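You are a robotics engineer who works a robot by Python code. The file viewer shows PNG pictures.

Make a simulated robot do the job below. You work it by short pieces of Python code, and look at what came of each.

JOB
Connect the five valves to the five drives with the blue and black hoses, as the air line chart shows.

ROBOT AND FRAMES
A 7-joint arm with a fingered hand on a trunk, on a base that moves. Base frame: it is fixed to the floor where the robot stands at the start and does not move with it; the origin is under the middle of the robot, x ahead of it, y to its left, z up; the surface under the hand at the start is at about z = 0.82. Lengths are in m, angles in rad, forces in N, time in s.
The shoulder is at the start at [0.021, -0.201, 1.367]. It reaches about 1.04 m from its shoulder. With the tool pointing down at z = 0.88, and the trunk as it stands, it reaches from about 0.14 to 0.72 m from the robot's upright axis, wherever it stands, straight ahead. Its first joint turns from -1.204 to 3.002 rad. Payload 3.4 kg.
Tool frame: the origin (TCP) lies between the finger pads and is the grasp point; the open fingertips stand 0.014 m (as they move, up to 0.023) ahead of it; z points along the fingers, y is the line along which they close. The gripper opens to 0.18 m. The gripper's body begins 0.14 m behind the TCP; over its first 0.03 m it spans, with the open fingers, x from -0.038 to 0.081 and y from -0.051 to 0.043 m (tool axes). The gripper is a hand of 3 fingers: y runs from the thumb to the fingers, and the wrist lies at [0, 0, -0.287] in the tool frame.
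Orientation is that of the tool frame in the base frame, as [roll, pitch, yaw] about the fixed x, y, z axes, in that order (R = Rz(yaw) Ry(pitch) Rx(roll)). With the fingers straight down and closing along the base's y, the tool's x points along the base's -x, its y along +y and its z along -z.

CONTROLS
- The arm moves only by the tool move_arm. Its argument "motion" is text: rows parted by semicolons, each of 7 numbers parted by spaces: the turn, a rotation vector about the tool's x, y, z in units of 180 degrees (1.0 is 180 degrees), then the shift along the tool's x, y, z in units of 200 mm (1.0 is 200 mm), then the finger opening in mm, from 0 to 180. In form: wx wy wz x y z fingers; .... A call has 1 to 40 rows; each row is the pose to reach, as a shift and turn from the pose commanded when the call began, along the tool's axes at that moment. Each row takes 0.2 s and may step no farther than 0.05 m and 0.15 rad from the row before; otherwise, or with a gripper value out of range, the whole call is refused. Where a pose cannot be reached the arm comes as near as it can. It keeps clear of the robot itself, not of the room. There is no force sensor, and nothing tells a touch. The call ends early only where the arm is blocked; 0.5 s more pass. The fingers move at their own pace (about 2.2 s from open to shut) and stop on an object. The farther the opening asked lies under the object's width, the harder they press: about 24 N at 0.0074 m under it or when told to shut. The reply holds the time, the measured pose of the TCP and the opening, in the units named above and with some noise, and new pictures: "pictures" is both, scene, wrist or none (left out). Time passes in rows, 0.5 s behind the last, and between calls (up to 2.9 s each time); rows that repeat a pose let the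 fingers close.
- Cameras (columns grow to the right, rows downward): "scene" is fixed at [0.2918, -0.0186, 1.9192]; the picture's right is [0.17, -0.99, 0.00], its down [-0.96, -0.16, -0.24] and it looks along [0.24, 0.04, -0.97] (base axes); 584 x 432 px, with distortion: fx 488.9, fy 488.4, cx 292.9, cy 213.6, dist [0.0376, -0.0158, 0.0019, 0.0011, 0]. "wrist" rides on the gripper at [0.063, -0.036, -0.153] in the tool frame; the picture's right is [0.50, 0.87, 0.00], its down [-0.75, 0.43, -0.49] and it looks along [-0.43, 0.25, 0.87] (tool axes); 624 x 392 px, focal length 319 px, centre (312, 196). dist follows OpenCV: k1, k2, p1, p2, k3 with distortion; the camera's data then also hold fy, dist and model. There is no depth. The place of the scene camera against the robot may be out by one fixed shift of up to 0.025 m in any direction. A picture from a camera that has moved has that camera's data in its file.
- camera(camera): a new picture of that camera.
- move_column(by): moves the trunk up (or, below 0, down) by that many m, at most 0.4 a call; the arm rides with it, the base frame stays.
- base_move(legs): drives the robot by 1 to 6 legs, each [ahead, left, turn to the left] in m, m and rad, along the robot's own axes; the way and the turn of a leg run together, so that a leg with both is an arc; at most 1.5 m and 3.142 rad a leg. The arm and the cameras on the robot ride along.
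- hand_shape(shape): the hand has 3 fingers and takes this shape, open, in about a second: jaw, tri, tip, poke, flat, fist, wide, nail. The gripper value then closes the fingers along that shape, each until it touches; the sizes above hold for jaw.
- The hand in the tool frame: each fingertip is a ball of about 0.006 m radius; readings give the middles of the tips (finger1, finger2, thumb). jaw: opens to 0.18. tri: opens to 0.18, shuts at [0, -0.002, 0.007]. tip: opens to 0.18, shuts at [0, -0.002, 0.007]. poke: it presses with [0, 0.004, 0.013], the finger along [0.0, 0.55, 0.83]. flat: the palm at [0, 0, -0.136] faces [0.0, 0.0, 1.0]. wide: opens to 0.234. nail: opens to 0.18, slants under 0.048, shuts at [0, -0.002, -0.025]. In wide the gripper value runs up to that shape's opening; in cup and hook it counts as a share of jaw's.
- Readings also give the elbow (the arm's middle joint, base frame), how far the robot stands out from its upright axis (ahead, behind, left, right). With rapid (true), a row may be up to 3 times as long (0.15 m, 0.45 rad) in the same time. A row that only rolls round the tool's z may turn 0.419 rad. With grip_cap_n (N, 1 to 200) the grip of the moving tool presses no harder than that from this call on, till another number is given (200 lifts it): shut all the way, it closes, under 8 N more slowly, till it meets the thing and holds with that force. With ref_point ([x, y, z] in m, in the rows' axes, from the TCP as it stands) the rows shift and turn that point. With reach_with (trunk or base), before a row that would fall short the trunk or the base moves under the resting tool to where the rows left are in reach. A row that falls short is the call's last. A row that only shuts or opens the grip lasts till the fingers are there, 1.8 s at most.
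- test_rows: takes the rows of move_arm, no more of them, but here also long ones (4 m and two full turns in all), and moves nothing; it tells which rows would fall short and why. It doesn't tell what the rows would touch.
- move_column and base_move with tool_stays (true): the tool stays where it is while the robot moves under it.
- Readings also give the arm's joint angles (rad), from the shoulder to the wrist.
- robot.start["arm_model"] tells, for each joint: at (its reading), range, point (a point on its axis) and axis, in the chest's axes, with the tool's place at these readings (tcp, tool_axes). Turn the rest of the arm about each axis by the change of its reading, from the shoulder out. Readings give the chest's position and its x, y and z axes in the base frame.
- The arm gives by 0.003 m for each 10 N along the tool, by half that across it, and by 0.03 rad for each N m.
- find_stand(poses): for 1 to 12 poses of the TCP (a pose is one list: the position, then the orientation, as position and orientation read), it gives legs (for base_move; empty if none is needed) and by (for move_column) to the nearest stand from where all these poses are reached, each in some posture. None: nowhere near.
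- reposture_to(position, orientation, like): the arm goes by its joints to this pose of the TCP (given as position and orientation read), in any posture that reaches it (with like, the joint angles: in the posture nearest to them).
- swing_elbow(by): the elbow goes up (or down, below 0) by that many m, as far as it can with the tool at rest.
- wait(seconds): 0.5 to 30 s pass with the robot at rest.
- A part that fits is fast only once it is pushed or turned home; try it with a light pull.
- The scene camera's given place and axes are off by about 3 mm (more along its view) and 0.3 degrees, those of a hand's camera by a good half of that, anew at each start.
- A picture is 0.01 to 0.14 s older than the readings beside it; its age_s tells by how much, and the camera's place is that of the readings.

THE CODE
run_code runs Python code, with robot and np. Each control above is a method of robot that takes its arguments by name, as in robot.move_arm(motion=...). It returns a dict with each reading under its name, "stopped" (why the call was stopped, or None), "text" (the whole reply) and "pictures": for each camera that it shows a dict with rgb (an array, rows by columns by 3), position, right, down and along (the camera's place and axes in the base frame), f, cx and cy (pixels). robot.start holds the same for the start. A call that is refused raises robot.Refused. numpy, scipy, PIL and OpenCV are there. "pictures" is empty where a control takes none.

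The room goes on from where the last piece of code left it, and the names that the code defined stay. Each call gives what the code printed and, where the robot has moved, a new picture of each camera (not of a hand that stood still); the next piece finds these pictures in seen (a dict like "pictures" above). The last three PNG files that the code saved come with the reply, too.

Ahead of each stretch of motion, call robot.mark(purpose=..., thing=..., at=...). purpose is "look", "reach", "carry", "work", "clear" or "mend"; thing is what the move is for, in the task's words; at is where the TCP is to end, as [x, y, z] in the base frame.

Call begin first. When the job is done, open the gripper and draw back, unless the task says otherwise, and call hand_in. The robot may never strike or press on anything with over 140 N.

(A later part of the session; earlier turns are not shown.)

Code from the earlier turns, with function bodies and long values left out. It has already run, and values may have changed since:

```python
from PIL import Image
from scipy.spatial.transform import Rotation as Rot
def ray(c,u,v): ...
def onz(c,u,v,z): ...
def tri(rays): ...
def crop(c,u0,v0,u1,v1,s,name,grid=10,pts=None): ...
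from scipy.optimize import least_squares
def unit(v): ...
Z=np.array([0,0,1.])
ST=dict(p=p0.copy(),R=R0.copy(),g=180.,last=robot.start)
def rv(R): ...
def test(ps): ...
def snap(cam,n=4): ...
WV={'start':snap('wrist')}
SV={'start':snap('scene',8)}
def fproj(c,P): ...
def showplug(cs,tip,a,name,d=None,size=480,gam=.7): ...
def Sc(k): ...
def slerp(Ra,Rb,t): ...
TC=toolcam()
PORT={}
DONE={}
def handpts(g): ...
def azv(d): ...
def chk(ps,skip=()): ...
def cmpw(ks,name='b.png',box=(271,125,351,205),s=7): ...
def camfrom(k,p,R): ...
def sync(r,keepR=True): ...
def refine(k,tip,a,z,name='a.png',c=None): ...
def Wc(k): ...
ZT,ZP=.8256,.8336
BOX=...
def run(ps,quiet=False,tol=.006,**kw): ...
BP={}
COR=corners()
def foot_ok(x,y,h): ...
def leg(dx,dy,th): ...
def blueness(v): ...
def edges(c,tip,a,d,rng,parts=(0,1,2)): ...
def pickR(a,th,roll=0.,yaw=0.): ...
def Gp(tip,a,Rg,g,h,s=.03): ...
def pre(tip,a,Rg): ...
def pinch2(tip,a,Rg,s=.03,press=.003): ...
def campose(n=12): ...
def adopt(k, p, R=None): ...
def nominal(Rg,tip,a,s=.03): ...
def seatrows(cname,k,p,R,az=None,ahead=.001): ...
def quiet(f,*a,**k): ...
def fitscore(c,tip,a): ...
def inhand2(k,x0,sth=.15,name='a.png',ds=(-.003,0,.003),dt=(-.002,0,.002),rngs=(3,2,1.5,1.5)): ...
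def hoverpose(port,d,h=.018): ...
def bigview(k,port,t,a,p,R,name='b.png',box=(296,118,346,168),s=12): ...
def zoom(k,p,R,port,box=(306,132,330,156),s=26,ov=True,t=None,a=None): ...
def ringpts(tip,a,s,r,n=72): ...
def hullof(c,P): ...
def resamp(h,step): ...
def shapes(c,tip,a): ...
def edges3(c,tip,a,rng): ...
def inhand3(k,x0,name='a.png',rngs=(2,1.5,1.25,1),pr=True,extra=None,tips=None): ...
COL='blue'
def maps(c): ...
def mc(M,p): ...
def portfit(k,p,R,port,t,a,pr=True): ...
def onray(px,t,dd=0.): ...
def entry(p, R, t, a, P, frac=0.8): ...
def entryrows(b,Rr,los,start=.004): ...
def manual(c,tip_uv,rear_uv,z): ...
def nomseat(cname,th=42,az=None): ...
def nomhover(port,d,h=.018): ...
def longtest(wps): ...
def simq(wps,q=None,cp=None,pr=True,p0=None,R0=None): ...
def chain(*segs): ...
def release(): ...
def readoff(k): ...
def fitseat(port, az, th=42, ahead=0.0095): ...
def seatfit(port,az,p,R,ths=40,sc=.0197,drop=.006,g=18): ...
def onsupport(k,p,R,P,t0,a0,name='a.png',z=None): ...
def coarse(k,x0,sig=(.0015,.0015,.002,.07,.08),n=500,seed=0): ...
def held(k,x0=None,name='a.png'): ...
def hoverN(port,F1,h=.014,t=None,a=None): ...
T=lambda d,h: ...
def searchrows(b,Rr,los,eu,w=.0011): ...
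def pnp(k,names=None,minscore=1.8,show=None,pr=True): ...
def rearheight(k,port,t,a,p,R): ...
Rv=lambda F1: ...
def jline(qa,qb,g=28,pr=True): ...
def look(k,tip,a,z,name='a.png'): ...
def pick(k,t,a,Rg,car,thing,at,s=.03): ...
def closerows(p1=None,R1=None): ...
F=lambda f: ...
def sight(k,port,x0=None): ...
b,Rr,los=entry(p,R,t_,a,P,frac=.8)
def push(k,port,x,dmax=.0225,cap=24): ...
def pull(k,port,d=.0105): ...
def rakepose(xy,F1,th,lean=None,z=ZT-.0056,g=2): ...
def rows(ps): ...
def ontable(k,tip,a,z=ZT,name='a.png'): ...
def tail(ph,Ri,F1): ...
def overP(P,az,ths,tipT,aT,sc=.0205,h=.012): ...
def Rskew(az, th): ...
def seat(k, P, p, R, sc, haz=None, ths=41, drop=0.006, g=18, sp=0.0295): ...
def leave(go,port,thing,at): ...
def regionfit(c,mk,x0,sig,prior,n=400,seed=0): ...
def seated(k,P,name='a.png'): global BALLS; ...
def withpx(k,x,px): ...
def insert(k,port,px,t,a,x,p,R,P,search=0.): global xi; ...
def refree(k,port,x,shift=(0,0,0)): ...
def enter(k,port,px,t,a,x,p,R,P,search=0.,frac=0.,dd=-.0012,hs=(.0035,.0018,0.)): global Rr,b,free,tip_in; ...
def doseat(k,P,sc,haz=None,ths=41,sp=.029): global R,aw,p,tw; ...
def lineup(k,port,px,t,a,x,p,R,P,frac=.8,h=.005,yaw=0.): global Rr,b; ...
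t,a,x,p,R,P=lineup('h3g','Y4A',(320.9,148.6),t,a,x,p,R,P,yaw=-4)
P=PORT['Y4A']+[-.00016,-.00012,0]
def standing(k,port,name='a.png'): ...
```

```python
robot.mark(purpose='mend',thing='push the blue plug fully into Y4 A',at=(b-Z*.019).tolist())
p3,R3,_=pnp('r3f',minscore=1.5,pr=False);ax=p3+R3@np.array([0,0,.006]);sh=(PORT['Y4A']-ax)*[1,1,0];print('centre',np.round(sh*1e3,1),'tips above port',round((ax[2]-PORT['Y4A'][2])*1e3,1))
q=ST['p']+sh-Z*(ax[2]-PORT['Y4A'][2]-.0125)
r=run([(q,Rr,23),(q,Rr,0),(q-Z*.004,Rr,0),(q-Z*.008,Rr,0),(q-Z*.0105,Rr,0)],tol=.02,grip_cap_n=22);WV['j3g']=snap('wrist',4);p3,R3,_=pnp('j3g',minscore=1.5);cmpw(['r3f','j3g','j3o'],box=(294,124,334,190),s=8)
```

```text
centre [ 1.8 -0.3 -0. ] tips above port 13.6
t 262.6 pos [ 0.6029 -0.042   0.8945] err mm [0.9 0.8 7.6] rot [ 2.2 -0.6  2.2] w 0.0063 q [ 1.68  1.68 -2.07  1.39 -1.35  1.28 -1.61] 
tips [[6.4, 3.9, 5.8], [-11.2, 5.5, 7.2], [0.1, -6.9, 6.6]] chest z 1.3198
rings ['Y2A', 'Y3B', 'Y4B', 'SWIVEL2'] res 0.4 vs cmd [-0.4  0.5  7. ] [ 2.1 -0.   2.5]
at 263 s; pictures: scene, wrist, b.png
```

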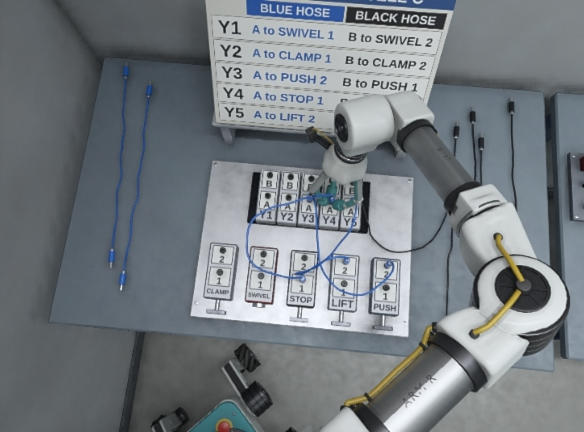

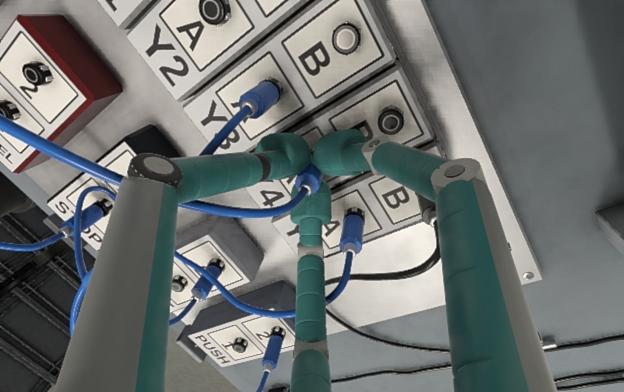

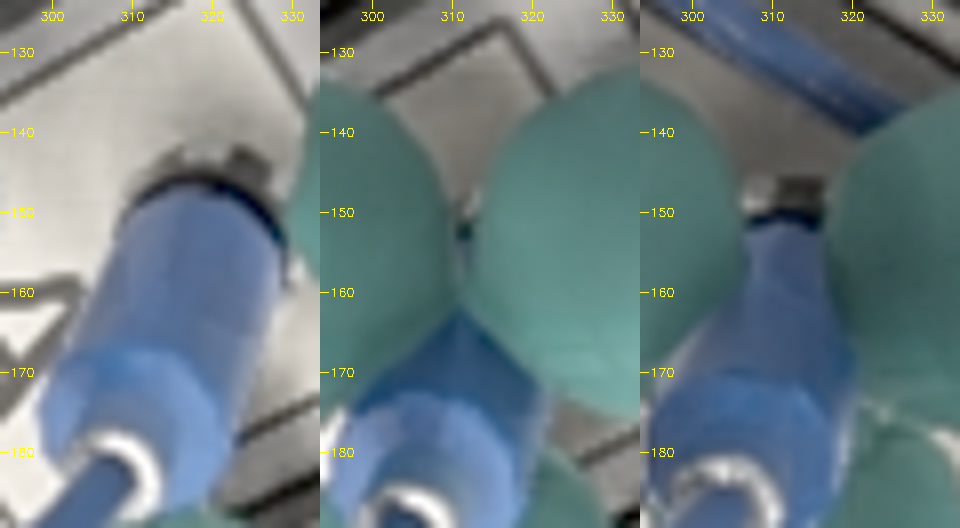

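```python
r=run([(q-Z*.0135,Rr,0)],tol=.02);r=run([(q-Z*.005,Rr,0),(q,Rr,23),(q+Z*.001,Rr,23)],tol=.02)
WV['r3g']=snap('wrist',6);standing('r3g','Y4A');cmpw(['r3f','r3g','r5'],box=(296,128,340,192),s=10)
```

```text
t 263.1 pos [ 0.6022 -0.0402  0.893 ] err mm [0.2 2.6 9.1] rot [ 2.2 -0.6  2.2] w 0.0069 q [ 1.68  1.68 -2.07  1.38 -1.34  1.28 -1.61] 
tips [[6.4, 3.9, 5.8], [-10.8, 5.4, 6.3], [0.1, -6.9, 6.6]] chest z 1.3196
t 264.2 pos [ 0.6016 -0.0432  0.8965] err mm [-0.4 -0.4 -1.9] rot [2.9 2.1 1. ] w 0.024 q [ 1.68  1.7  -2.05  1.4  -1.36  1.3  -1.6 ] 
tips [[16.2, 9.1, 7.3], [-15.5, 8.8, 6.9], [-0.4, -18.2, 8.3]] chest z 1.3199
rings ['Y3B', 'Y4B', 'SWIVEL2'] res 0.2 vs cmd [-0.7 -1.4 -0.8] [1.7 2.6 2.4]
r3g Y4A depth mm 14.3 tilt [0.013 0.006] score 43.0
at 264 s; pictures: scene, wrist, a.png, b.png
```

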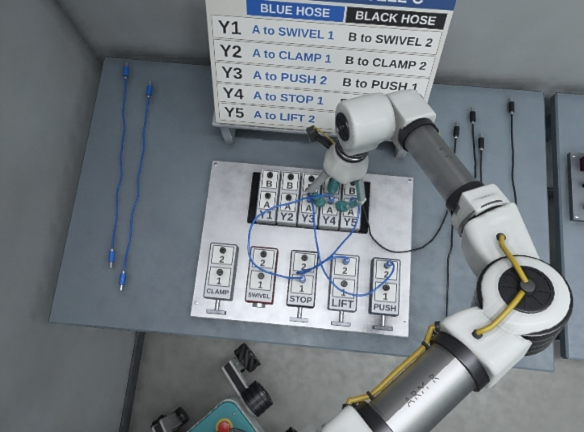

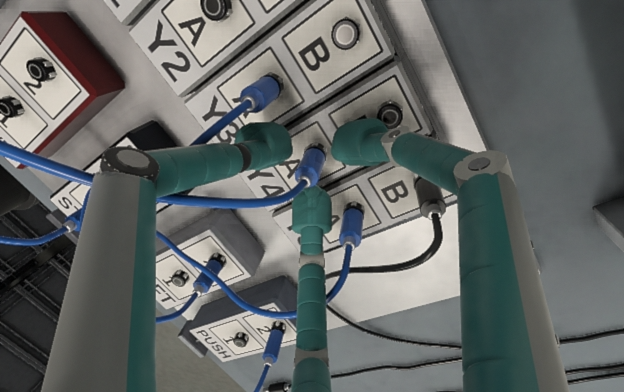

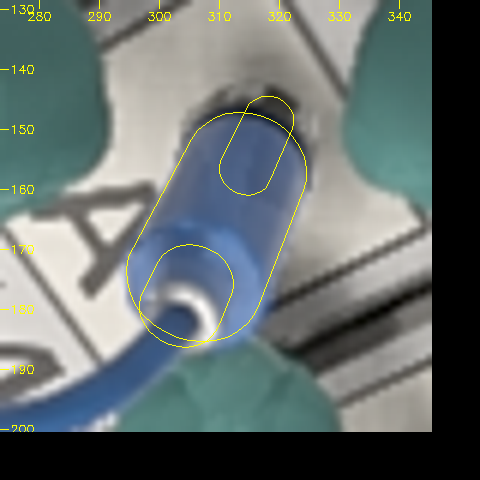

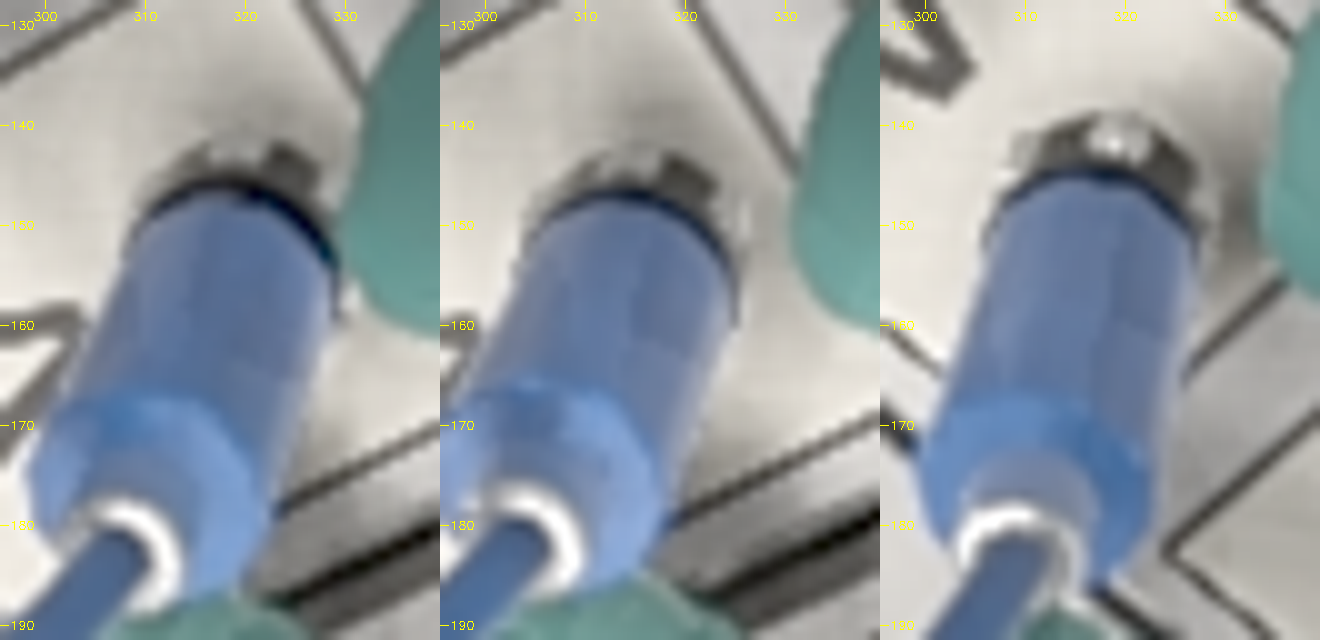

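```python
import inspect
DONE['Y4A']='blue'
print(DONE)
```

```text
{'Y5B': 'black', 'LIFT2': 'blue', 'Y5A': 'blue', 'Y3A': 'blue', 'PUSH2': 'blue', 'STOP1': 'blue', 'Y4A': 'blue'}
at 264 s; pictures: none, as the robot has not moved
```

```python
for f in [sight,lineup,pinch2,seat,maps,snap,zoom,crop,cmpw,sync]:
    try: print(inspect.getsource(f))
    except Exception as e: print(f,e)
print({k:np.round(v,4) for k,v in PORT.items()});print(COR);print(BP);print(BOX)
cs=robot.camera(camera='scene')['pictures']['scene']
Image.fromarray(cs['rgb']).resize((1460,1080),Image.BICUBIC).save('a.png')
```

```text
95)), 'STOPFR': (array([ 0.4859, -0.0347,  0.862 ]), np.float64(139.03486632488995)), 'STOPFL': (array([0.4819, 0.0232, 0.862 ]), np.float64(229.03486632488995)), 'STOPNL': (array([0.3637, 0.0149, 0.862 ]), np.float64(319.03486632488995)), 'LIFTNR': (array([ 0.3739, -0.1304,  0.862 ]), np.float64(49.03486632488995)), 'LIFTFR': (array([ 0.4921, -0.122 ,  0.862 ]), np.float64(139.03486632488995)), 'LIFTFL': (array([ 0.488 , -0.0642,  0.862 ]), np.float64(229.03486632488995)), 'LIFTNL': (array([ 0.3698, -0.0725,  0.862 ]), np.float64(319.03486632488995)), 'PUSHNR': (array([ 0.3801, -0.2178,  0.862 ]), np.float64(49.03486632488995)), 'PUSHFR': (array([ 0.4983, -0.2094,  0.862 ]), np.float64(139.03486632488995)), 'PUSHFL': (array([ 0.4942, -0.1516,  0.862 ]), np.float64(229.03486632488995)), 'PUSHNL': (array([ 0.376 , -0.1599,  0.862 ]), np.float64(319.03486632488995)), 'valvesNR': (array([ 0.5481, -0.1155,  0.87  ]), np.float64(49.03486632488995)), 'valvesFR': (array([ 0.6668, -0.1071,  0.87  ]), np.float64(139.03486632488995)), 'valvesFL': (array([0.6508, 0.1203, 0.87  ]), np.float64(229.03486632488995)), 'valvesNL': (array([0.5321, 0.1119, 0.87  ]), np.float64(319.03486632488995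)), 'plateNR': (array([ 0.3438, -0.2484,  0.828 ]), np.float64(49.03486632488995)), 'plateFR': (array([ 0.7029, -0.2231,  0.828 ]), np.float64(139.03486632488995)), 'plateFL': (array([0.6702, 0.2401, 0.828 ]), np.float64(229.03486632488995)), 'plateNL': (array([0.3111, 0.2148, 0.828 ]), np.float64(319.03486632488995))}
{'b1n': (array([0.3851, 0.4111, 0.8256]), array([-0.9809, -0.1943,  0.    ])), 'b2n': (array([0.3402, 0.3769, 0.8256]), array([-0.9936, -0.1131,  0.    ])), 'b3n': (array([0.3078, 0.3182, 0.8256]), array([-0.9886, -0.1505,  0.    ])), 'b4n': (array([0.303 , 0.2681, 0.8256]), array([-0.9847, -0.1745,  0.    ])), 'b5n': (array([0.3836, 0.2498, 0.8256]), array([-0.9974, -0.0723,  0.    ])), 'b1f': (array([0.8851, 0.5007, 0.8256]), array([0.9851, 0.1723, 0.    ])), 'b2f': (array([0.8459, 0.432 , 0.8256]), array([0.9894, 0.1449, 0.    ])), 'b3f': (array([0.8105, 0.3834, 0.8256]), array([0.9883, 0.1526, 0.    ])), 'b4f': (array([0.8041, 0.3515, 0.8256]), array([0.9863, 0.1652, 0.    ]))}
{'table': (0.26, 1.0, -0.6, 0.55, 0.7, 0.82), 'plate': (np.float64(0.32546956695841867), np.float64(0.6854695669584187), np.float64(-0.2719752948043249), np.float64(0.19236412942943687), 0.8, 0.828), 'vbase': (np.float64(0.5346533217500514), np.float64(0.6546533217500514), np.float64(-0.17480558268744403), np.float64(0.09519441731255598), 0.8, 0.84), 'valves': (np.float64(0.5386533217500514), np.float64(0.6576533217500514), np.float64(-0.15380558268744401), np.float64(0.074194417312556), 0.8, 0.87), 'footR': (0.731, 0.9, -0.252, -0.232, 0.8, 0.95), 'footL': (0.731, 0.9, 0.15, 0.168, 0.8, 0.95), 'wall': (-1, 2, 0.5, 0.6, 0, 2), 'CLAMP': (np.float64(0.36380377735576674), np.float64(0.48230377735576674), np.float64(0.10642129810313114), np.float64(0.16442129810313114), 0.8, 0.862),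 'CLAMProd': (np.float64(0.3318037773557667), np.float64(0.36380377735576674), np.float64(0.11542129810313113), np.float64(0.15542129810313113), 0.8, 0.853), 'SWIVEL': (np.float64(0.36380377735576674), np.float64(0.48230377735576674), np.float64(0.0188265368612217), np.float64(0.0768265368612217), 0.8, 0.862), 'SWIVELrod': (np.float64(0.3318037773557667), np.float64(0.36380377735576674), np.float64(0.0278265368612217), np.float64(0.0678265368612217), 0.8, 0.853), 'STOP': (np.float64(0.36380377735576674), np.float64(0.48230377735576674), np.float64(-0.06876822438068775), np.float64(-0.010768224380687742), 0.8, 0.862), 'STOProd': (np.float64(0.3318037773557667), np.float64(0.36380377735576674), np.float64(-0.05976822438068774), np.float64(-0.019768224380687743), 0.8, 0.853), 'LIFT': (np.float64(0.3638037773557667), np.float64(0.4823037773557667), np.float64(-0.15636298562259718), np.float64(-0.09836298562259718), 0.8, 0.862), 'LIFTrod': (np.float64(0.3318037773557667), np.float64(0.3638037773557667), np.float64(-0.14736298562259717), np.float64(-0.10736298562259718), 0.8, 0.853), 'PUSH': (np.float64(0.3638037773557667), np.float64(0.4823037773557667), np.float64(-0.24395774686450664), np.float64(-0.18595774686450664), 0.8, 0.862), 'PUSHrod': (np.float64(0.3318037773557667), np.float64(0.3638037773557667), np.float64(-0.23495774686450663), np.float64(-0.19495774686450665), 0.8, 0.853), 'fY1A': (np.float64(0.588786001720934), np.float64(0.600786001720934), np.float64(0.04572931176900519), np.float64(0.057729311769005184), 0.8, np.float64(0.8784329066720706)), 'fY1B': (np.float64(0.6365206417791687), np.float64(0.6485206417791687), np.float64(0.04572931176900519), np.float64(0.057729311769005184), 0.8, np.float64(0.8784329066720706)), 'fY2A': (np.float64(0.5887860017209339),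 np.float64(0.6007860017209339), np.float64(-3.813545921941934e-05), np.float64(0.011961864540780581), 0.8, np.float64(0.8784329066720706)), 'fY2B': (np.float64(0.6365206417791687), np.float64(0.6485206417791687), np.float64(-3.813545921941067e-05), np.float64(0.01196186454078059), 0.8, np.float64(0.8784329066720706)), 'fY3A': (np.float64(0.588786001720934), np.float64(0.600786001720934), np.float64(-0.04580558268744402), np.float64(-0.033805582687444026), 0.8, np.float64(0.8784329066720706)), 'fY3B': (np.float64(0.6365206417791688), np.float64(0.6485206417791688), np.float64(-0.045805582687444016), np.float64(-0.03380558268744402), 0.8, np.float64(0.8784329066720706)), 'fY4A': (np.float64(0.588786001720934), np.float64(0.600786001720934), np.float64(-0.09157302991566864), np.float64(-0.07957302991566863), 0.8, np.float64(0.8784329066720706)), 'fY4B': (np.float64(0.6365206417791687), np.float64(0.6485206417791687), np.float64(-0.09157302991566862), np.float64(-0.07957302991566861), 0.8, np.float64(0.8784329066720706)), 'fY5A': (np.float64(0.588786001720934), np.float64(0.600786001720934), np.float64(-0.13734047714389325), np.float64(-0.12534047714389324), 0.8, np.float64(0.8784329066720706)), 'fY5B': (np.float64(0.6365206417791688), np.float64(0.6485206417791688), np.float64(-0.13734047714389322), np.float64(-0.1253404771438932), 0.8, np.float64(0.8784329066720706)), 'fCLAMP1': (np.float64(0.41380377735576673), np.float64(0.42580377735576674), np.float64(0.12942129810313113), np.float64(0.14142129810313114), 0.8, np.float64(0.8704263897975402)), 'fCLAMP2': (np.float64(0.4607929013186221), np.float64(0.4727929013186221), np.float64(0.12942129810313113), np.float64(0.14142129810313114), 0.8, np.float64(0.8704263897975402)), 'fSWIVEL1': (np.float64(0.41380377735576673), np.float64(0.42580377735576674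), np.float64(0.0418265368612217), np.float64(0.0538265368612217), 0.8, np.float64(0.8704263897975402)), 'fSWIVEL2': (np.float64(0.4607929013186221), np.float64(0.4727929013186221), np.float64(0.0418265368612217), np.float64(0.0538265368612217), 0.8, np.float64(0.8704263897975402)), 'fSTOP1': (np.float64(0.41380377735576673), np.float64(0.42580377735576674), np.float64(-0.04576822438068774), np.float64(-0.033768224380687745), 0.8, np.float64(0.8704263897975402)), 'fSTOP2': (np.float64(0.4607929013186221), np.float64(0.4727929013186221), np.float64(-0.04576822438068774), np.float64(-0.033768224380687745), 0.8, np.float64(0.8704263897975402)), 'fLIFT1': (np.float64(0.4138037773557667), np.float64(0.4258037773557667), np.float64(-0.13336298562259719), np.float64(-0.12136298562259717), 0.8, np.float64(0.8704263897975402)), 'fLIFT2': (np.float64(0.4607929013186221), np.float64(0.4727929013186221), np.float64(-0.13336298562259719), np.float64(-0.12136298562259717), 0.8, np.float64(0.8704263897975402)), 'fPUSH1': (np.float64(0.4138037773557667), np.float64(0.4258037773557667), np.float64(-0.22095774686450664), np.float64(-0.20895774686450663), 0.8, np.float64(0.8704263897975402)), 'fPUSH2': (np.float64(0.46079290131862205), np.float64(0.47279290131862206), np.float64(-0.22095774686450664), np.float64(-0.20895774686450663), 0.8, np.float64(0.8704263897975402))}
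at 264 s; pictures: a.png
```

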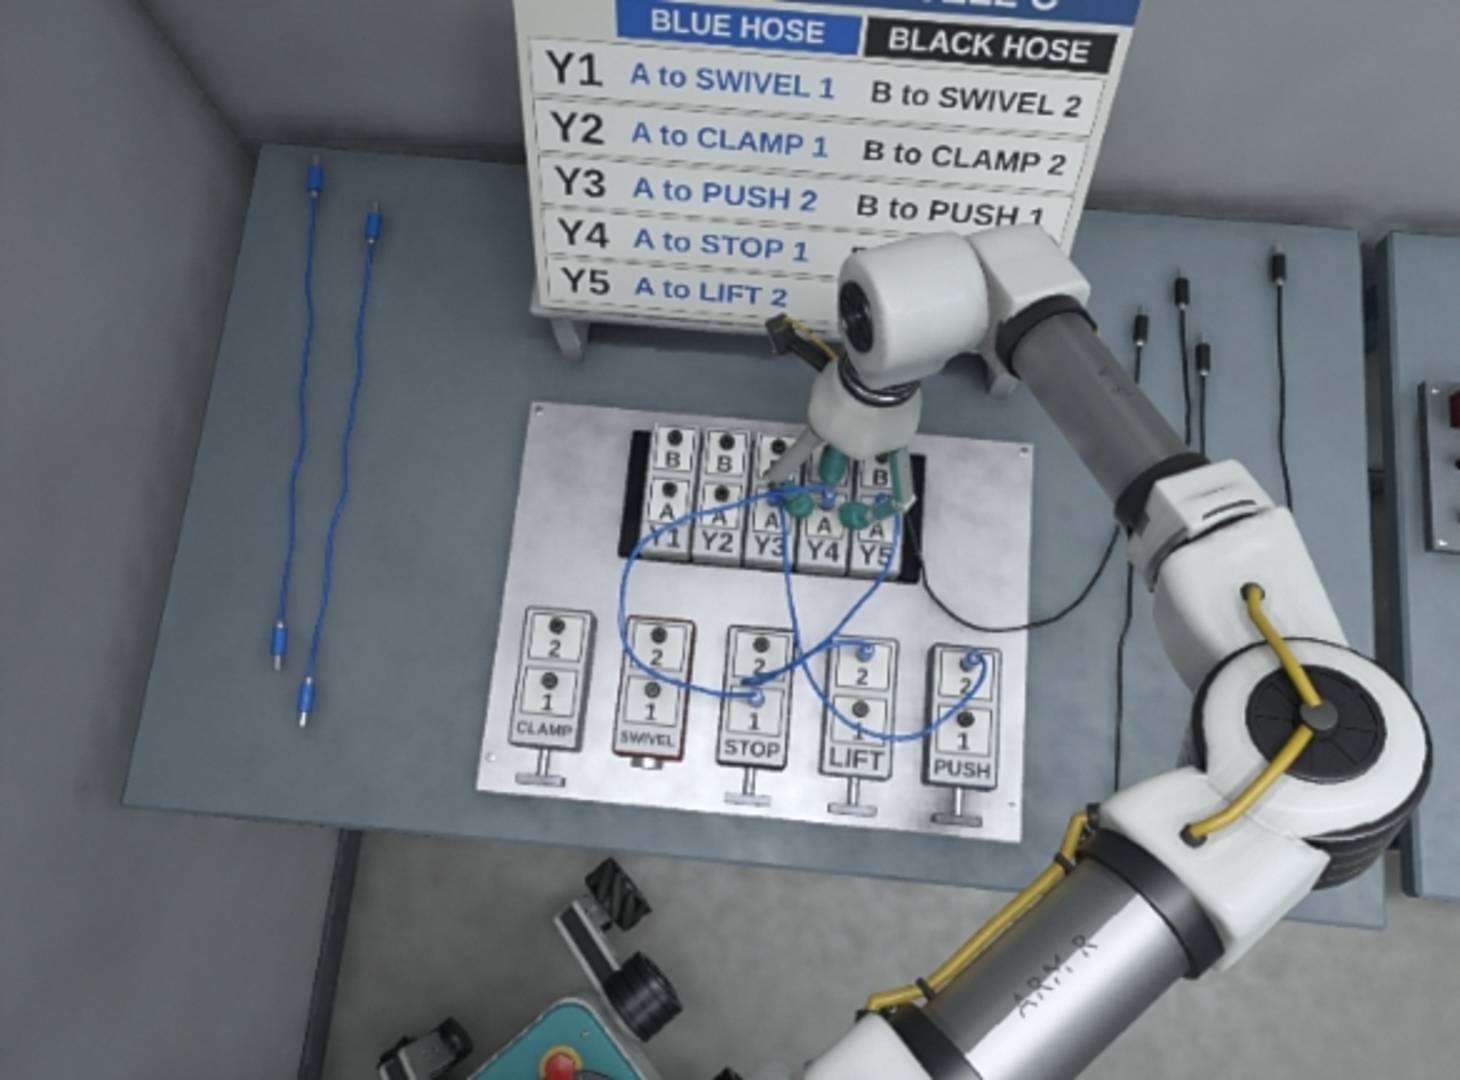

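```python
SV['n']=cs=snap('scene',6)
import inspect
t,a=BP['b2n']
t,a=refine('n',t,a,ZT,name='a.png',c=Sc('n') if 'n' in SV else None)
Rg=pickR(a,44,0,-5);pp=pre(t,a,Rg);p0,R0=ST['p'].copy(),ST['R'].copy()
W=[(p0+Z*.10,R0,23),(np.array([.51,-.02,1.03]),pickR(azv(275),75),26),(np.array([.44,.2,1.0]),pickR(azv(210),58),26),(pp+[.025,0,.06],Rg,26),(pp,Rg,26)]
print(longtest(W));simq(W)
go=chain((W,dict(vmax=.04,wmax=.14)));print(len(go),chk(go[6:]))
```

```text
edges [[12, 20, 5]] rms 0.24
plug [0.3403 0.3776 0.8256] [-0.997  -0.0775  0.    ] moved mm [ 0.2 -0.2] deg -2.0
every row is in reach /6
[ 1.72  1.74 -1.81  1.43 -1.43  1.57 -1.56] err 0.0 elbow [ 0.37 -0.28  1.31]
[ 1.53  1.73 -1.54  1.96 -1.71  1.78  0.47] err 0.0 elbow [ 0.37 -0.28  1.32]
[ 1.53  1.09 -1.76  1.45 -1.21  1.77  1.73] err 0.0 elbow [ 0.48 -0.06  1.3 ]
[ 1.31  0.72 -1.81  0.92 -0.8   1.57  1.96] err 0.0 elbow [0.46 0.07 1.23]
[ 1.22  0.68 -1.82  0.91 -0.8   1.48  1.93] err 0.0 elbow [0.45 0.08 1.2 ]
31 (19.1, 'table', 'T.0.3', 24)
at 264 s; pictures: scene, wrist, a.png
```

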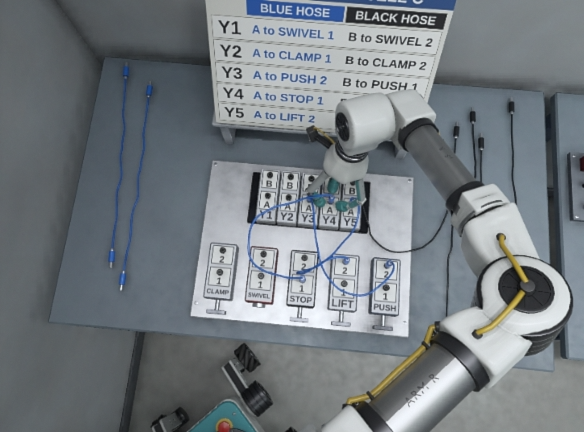

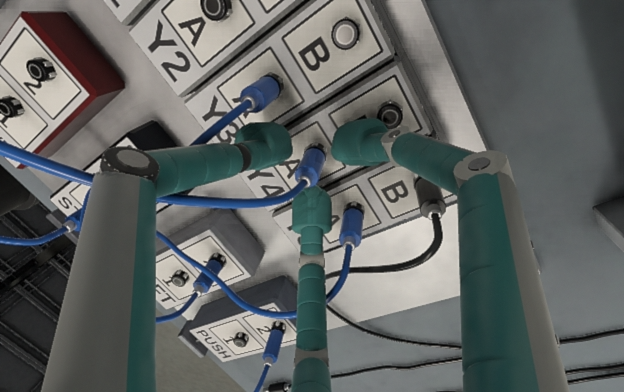

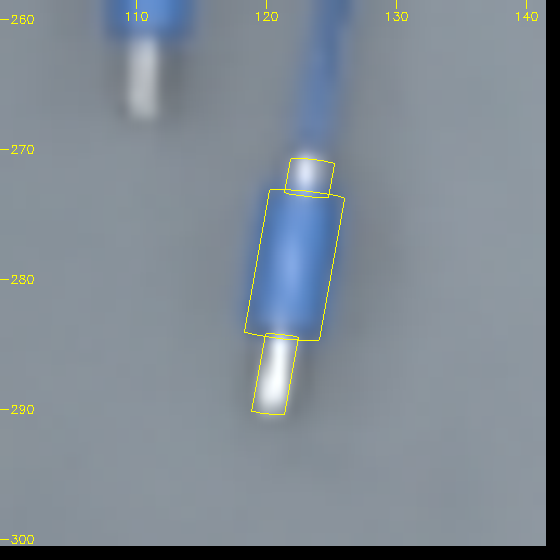

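```python
tB,aB=t,a
robot.mark(purpose='clear',thing='blue plug in Y4A',at=go[3][0].tolist())
print([np.round(x[0],3).tolist() for x in go[:6]])
r=run(go[:3],tol=.02)
WV['l']=snap('wrist');d=standing('l','Y4A')
```

```text
[[0.602, -0.043, 0.918], [0.602, -0.043, 0.956], [0.601, -0.043, 0.99], [0.595, -0.041, 1.001], [0.587, -0.039, 1.004], [0.579, -0.037, 1.006]]
t 265.5 pos [ 0.602  -0.0415  0.9885] err mm [ 1.2  1.  -1.5] rot [-1.9  2.4  2.7] w 0.0223 q [ 1.72  1.75 -1.82  1.47 -1.44  1.56 -1.52] 
tips [[15.4, 8.5, 7.1], [-15.5, 8.8, 6.9], [0.1, -17.7, 6.8]] chest z 1.3199
rings ['Y2A', 'Y3B', 'Y4B', 'SWIVEL1', 'SWIVEL2'] res 0.2 vs cmd [-0.4 -0.5 -0.4] [-0.8  3.3  3.6]
l Y4A depth mm 13.7 tilt [-0.005 -0.003] score 37.4
at 266 s; pictures: scene, wrist, a.png
```

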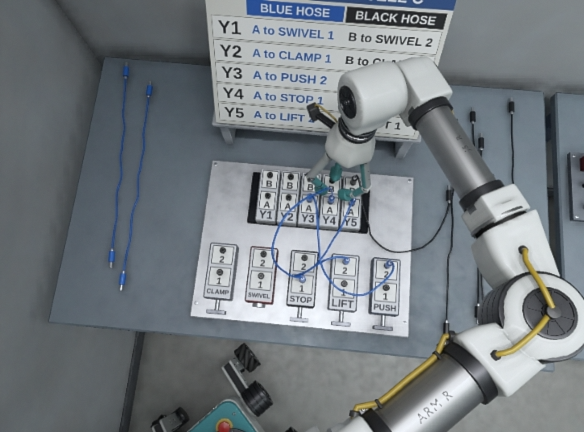

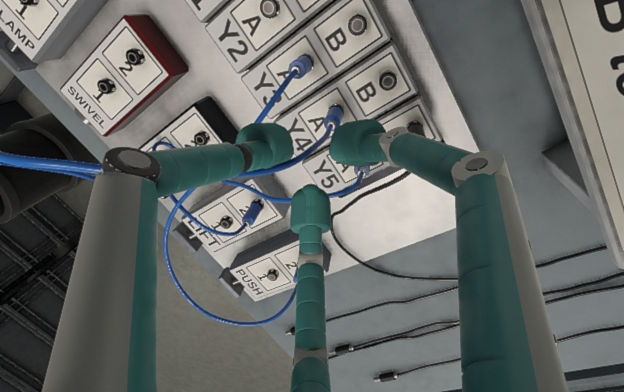

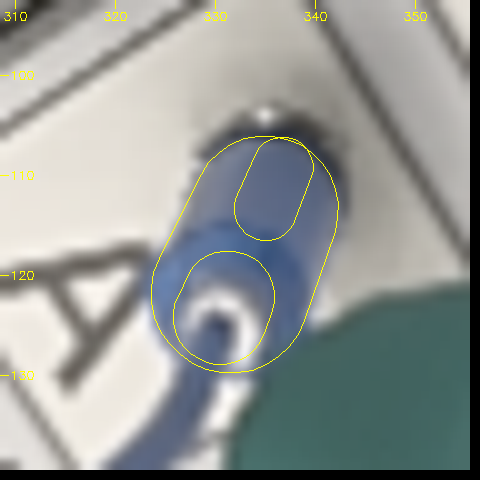

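```python
SV['n']=snap('scene',6)
crop(SV['n'],240,160,410,320,7,'a.png')
Image.fromarray(WV['l']['rgb']).resize((1248,784),Image.BICUBIC).save('b.png')
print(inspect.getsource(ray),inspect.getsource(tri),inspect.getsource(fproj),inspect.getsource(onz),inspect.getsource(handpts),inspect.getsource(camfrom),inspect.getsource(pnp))
```

```text
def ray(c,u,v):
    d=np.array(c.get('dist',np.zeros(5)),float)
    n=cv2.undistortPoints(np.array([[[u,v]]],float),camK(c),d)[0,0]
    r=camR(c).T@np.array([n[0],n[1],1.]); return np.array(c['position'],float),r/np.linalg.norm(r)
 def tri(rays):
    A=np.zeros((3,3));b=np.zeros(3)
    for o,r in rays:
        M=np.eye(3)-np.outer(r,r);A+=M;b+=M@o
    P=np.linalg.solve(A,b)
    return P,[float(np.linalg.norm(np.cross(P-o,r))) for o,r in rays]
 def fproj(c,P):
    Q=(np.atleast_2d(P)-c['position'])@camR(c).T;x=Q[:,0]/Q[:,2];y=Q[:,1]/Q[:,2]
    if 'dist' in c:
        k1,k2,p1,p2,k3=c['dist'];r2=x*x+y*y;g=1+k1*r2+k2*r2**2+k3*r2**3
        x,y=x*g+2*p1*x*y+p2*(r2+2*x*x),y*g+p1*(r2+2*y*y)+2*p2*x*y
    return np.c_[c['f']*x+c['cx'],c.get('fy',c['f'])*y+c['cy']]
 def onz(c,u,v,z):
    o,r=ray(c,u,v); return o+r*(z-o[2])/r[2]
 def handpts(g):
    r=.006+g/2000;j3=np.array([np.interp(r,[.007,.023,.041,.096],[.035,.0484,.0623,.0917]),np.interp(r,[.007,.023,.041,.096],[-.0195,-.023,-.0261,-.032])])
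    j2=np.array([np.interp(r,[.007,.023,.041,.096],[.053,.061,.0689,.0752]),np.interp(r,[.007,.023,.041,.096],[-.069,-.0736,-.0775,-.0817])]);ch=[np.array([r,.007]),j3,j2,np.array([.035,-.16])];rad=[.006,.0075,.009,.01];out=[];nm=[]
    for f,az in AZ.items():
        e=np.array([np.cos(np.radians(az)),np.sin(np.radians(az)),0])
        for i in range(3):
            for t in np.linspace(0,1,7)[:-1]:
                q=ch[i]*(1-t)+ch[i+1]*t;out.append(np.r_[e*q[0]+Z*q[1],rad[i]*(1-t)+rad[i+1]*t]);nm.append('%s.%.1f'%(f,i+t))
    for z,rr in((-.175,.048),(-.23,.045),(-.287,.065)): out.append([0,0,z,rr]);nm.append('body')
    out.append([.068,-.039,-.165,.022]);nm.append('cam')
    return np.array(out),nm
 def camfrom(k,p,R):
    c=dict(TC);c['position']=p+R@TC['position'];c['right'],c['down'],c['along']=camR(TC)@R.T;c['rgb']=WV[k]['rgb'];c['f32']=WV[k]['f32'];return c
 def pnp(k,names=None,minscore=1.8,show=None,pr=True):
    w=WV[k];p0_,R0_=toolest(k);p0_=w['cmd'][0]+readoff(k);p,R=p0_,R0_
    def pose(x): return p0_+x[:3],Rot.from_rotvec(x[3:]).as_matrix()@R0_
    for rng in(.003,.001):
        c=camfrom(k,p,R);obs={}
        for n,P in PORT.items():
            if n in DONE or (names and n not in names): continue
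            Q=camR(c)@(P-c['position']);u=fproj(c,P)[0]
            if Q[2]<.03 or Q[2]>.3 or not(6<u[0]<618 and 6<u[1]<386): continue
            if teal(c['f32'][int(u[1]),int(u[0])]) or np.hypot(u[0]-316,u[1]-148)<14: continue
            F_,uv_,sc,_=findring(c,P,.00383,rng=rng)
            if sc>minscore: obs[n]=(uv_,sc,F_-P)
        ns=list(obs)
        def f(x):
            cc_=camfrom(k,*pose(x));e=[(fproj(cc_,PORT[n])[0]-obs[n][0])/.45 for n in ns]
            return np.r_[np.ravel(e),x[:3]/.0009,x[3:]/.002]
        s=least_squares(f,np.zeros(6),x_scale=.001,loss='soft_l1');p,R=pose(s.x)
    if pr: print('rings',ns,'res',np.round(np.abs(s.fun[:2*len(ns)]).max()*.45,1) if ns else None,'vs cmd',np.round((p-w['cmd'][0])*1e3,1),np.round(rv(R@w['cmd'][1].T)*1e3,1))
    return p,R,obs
at 266 s; pictures: a.png, b.png
```

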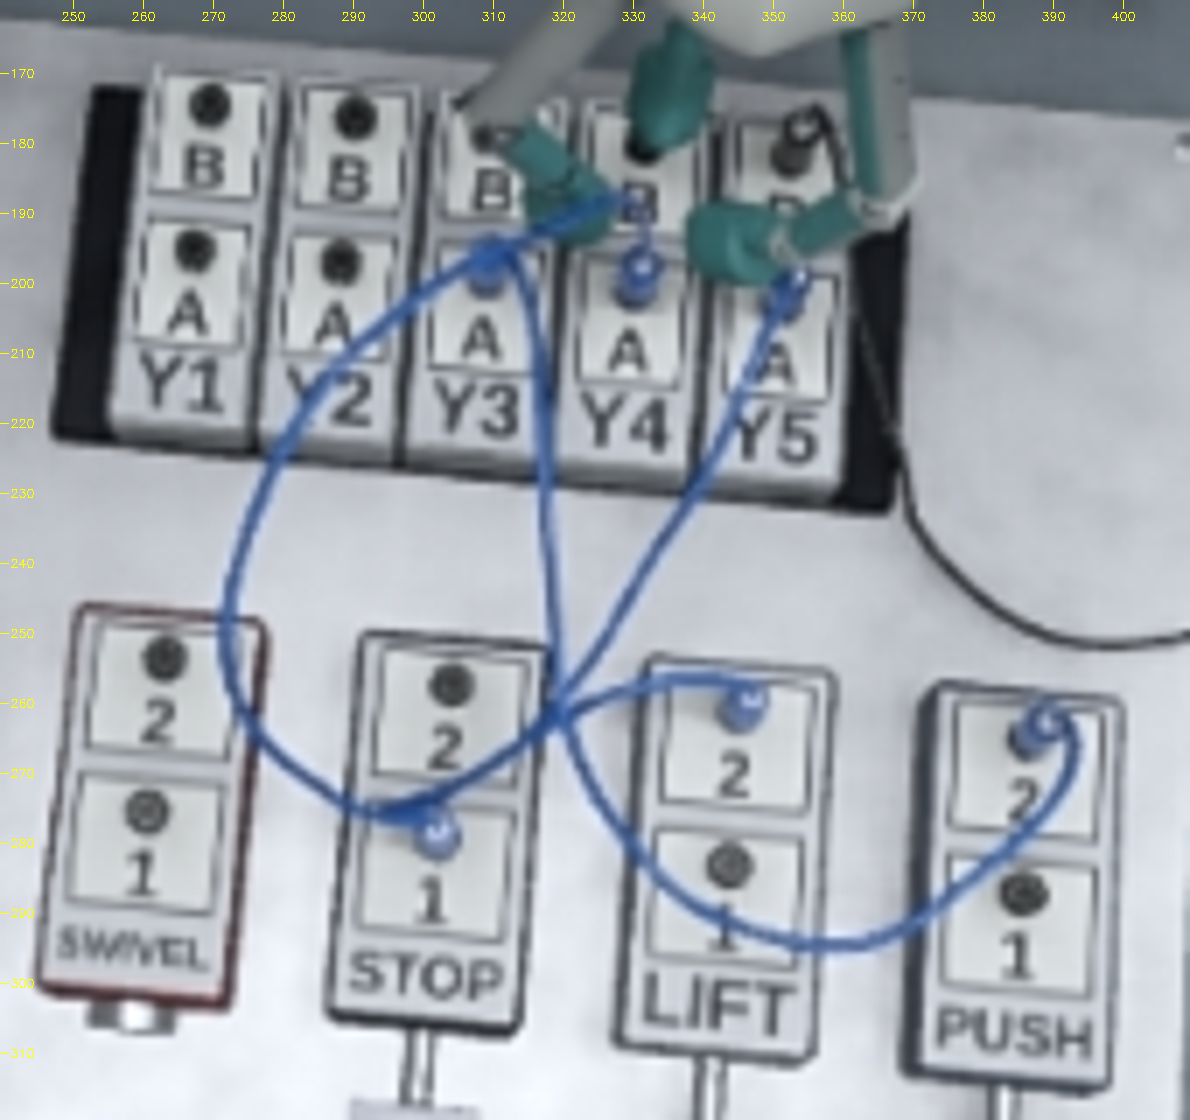

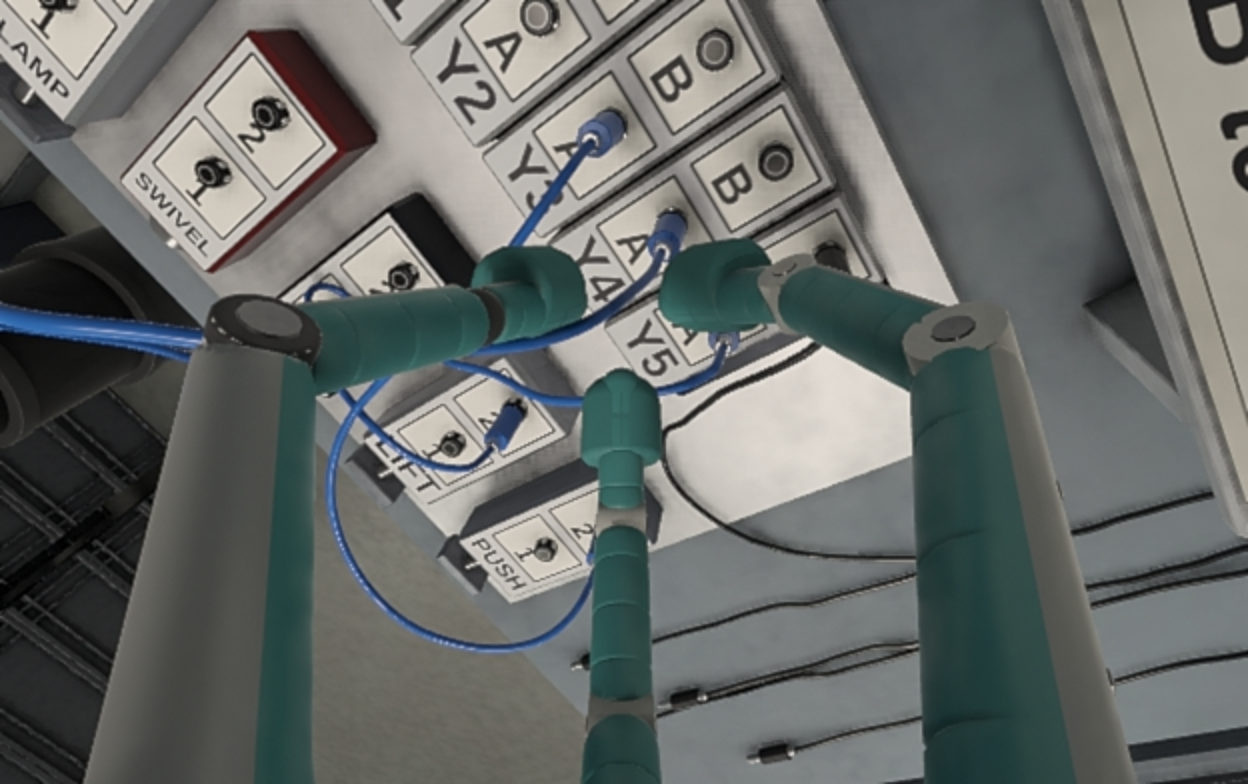

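```python
from scipy.interpolate import splprep,splev
def fithose(views,init,L=None,fix=(0,-1),nctl=None,w=1.):
    # views: list of (cam, pixel list); init: control points; ends fixed
    C=np.array(init,float);n=len(C)
    from scipy.interpolate import CubicSpline
    def curve(x):
        Q=C.copy();Q[1:-1]=x.reshape(-1,3);s=np.arange(n);return CubicSpline(s,Q)(np.linspace(0,n-1,240))
    def f(x):
        Q=curve(x);e=[]
        for c,px in views:
            ok=(Q-c['position'])@c['along']>.02;U=fproj(c,Q[ok])
            for q in px:
                A=U[:-1];D=U[1:]-A;tt=np.clip(((q-A)*D).sum(1)/((D*D).sum(1)+1e-9),0,1);e.append(np.linalg.norm(A+D*tt[:,None]-q,axis=1).min())
        d=np.linalg.norm(np.diff(Q,axis=0),axis=1);X=np.r_[C[:1],x.reshape(-1,3),C[-1:]];dd=np.linalg.norm(np.diff(X,axis=0),axis=1)
        return np.r_[e,np.diff(X,3,axis=0).ravel()/.02*w,(dd-dd.mean())/.004,[] if L is None else (d.sum()-L)/.01]
    s=least_squares(f,C[1:-1].ravel(),x_scale=.01,loss='soft_l1');Q=curve(s.x);print('len',np.linalg.norm(np.diff(Q,axis=0),axis=1).sum().round(3),'cost',round(s.cost,1));return Q
p,R,_=pnp('l');cw=camfrom('l',p,R);c_=Sc('n')
spx=np.array([(332,193),(331,189),(327,188),(320,192),(310,196),(298,203),(288,211),(280,223),(274,237),(272,250),(274,261),(281,269),(290,275),(297,276)],float)
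wpx=np.array([(655,270),(630,297),(590,322),(540,340),(480,351),(190,338),(100,327),(5,317),(185,353),(130,345)],float)/2
A_,B_=PORT['Y4A']+Z*.029,PORT['STOP1']+Z*.029
init=[A_,A_+[0,0,.05],[.585,-.02,.995],[.55,.015,1.03],[.51,.04,1.04],[.47,.04,1.03],[.44,.02,1.],B_+[0,0,.05],B_]
Q=fithose([(c_,spx),(cw,wpx)],init)
print(np.round(Q[::12],3))
h,nm=handpts(23);H=p+h[:,:3]@R.T;D=np.linalg.norm(H[:,None]-Q[None],axis=2)-h[:,3:];i,j=np.unravel_index(D.argmin(),D.shape);print(nm[i],H[i],Q[j],D.min())
```

```text
rings ['Y2A', 'Y3B', 'Y4B', 'SWIVEL1', 'SWIVEL2'] res 0.2 vs cmd [-0.4 -0.5 -0.4] [-0.8  3.3  3.6]
len 0.428 cost 3.5
[[ 0.599 -0.044  0.907]
 [ 0.601 -0.044  0.929]
 [ 0.6   -0.042  0.951]
 [ 0.596 -0.039  0.971]
 [ 0.59  -0.033  0.991]
 [ 0.581 -0.025  1.008]
 [ 0.57  -0.015  1.023]
 [ 0.557 -0.002  1.035]
 [ 0.543  0.011  1.044]
 [ 0.527  0.025  1.049]
 [ 0.51   0.037  1.049]
 [ 0.491  0.046  1.044]
 [ 0.472  0.051  1.035]
 [ 0.455  0.053  1.022]
 [ 0.442  0.051  1.006]
 [ 0.431  0.045  0.988]
 [ 0.425  0.037  0.97 ]
 [ 0.421  0.026  0.952]
 [ 0.419  0.013  0.933]
 [ 0.42   0.001  0.915]]
T.0.0 [ 0.5908 -0.0274  0.9853] [ 0.5914 -0.0342  0.9876] 0.001182988090867844
at 266 s; pictures: none, as the robot has not moved
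```

```python
HOSE={'b3':Q}
def hclear(ps,hs=None):
    out=[]
    for k,Q in (hs or HOSE).items():
        best=(9,)
        for n,(p,R,g) in enumerate(ps):
            h,nm=handpts(g);H=p+h[:,:3]@R.T;D=np.linalg.norm(H[:,None]-Q[None,::3],axis=2)-h[:,3:]-.002;i,j=np.unravel_index(D.argmin(),D.shape)
            if D.min()<best[0]: best=(D.min(),n,nm[i],Q[j*3].round(3).tolist())
        out.append((k,round(best[0]*1e3,1))+best[1:])
    return out
p0,R0=ST['p'].copy(),ST['R'].copy()
W=[(p0+[.002,0,.10],R0,24),(np.array([.53,.0,1.11]),pickR(azv(275),75),26),(np.array([.44,.2,1.04]),pickR(azv(210),58),26),(pp+[.025,0,.06],Rg,26),(pp,Rg,26)]
print(longtest(W));simq(W)
go=chain((W,dict(vmax=.04,wmax=.14)));print(len(go),chk(go),hclear(go[1:]))
```

```text
every row is in reach /6
[ 1.74  1.73 -1.59  1.43 -1.46  1.81 -1.5 ] err 0.0 elbow [ 0.37 -0.28  1.31]
[ 1.45  1.64 -1.24  1.87 -1.66  1.98  0.44] err 0.0 elbow [ 0.39 -0.25  1.33]
[ 1.62  1.1  -1.79  1.47 -1.18  1.83  1.76] err 0.039 elbow [ 0.48 -0.07  1.32]
[ 1.32  0.71 -1.85  0.92 -0.77  1.56  1.95] err 0.0 elbow [0.47 0.07 1.23]
[ 1.23  0.68 -1.86  0.91 -0.77  1.47  1.92] err 0.0 elbow [0.46 0.08 1.2 ]
31 (19.1, 'table', 'T.0.3', 30) [('b3', np.float64(24.6), 0, 'T.0.0', [0.573, -0.018, 1.02])]
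at 266 s; pictures: scene, wrist
```

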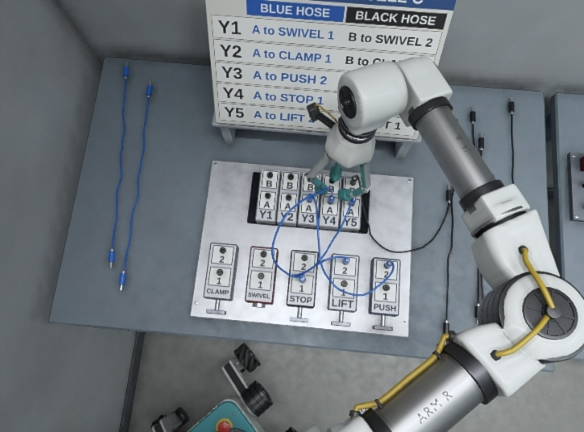

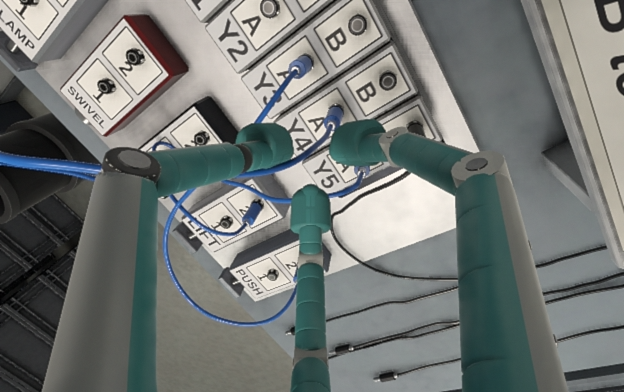

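```python
W=[(p0+[.002,0,.095],R0,24),(np.array([.54,.03,1.095]),pickR(azv(275),75),26),(np.array([.46,.22,1.02]),pickR(azv(210),60),26),(pp+[.025,0,.06],Rg,26),(pp,Rg,26)]
simq(W);go=chain((W,dict(vmax=.04,wmax=.14)));s=test(go);print(s[:200],len(go),chk(go),hclear(go[1:]))
if s.startswith('every'):
    run(go[:3],tol=.02,quiet=True)
    robot.mark(purpose='reach',thing='near plug of the fourth blue hose',at=pp.tolist());run(go[3:])
    WV['b2']=snap('wrist');t,a=look('b2',tB,aB,ZT)
```

```text
[ 1.74  1.73 -1.6   1.43 -1.46  1.79 -1.5 ] err 0.0 elbow [ 0.37 -0.28  1.31]
[ 1.54  1.56 -1.37  1.82 -1.67  1.95  0.47] err 0.0 elbow [ 0.41 -0.23  1.32]
[ 1.62  1.05 -1.82  1.39 -1.19  1.78  1.71] err 0.0 elbow [ 0.48 -0.05  1.32]
[ 1.32  0.71 -1.85  0.92 -0.77  1.56  1.95] err 0.0 elbow [0.47 0.07 1.23]
[ 1.23  0.68 -1.86  0.91 -0.77  1.47  1.92] err 0.0 elbow [0.46 0.08 1.2 ]
every row is in reach
fingertips at the last pose, as now bent (base frame): [[0.362, 0.381, 0.861], [0.38, 0.396, 0.842], [0.38, 0.365, 0.842]] 30 (19.1, 'table', 'T.0.3', 29) [('b3', np.float64(25.1), 0, 'T.0.0', [0.573, -0.018, 1.02])]
t 273.2 pos [0.378  0.3814 0.8557] err mm [-0.6  0.7  2. ] rot [0.2 2.  0.7] w 0.0247 q [ 1.15  0.7  -1.64  0.94 -0.93  1.52  1.99] 
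tips [[16.0, 10.4, 6.8], [-17.7, 9.0, 7.7], [-0.5, -18.9, 7.9]] chest z 1.3182
edges [[18, 60, 22]] rms 0.45
plug [0.3403 0.3786 0.8256] [-0.995  -0.1002  0.    ] moved mm [0.  1.6] deg 1.3
at 273 s; pictures: scene, wrist, a.png
```

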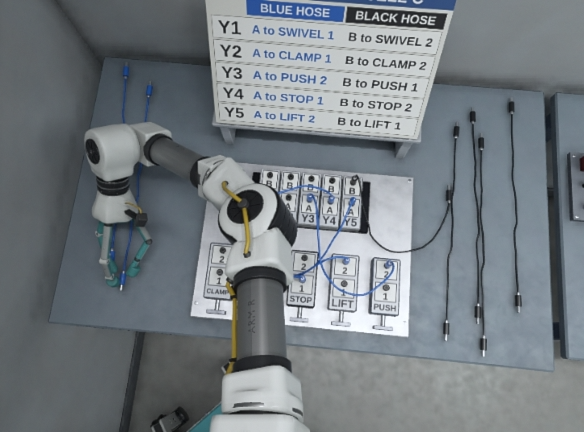

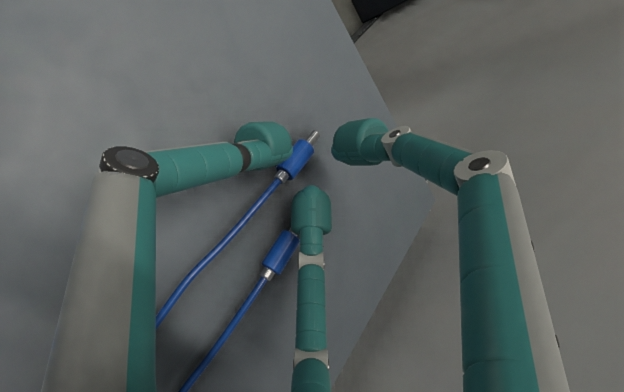

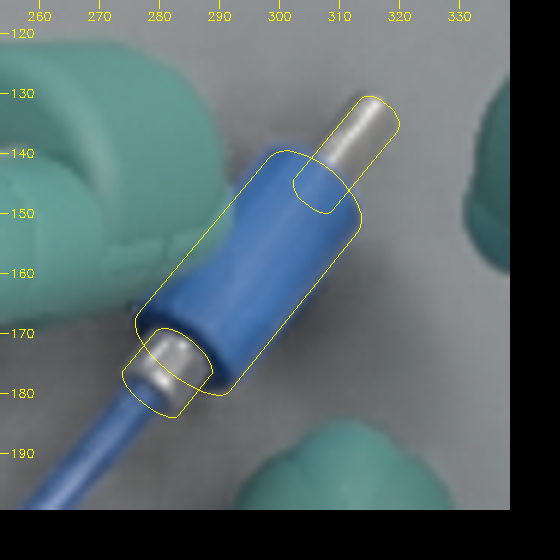

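```python
Rg=pickR(a,44,0,-5)
t1,a1=BP['b1n'];NB={'b1n':np.array([t1-a1*s for s in np.linspace(0,.042,60)])}
pn=pinch2(t,a,Rg);print(hclear(pn,NB))
pS,RS=nomseat('CLAMPFL',41,221);print(pS,COR['CLAMPFL'])
car=lambda p0:[(p0+[.012,-.02,.045],slerp(Rg,RS,.15),11),(pS+[.005,.04,.035],slerp(Rg,RS,.85),11),(pS+Z*.012,RS,11)]
ps=chain(pn,(car(pn[-1][0]),dict(vmax=.035,wmax=.12)));print(hclear(ps))
simq([pn[-1]]+car(pn[-1][0]))
```

```text
[('b1n', np.float64(-5.5), 3, 'F2.0.7', [0.389, 0.412, 0.826])]
[0.4708 0.1991 0.8776] (array([0.4695, 0.198 , 0.862 ]), np.float64(229.03486632488995))
[('b3', np.float64(150.9), 14, 'F1.1.0', [0.436, 0.048, 0.997])]
[ 1.12  0.66 -1.66  0.87 -0.93  1.52  1.93] err 0.0 elbow [0.44 0.08 1.17]
[ 1.2   0.69 -1.69  0.91 -0.94  1.63  1.89] err 0.0 elbow [0.46 0.08 1.2 ]
[ 1.37  0.68 -1.97  0.72 -1.07  1.93  1.28] err 0.0 elbow [0.46 0.09 1.24]
[ 1.39  0.73 -2.07  0.84 -1.08  1.86  1.22] err 0.0 elbow [0.47 0.07 1.25]
at 273 s; pictures: none, as the robot has not moved
```

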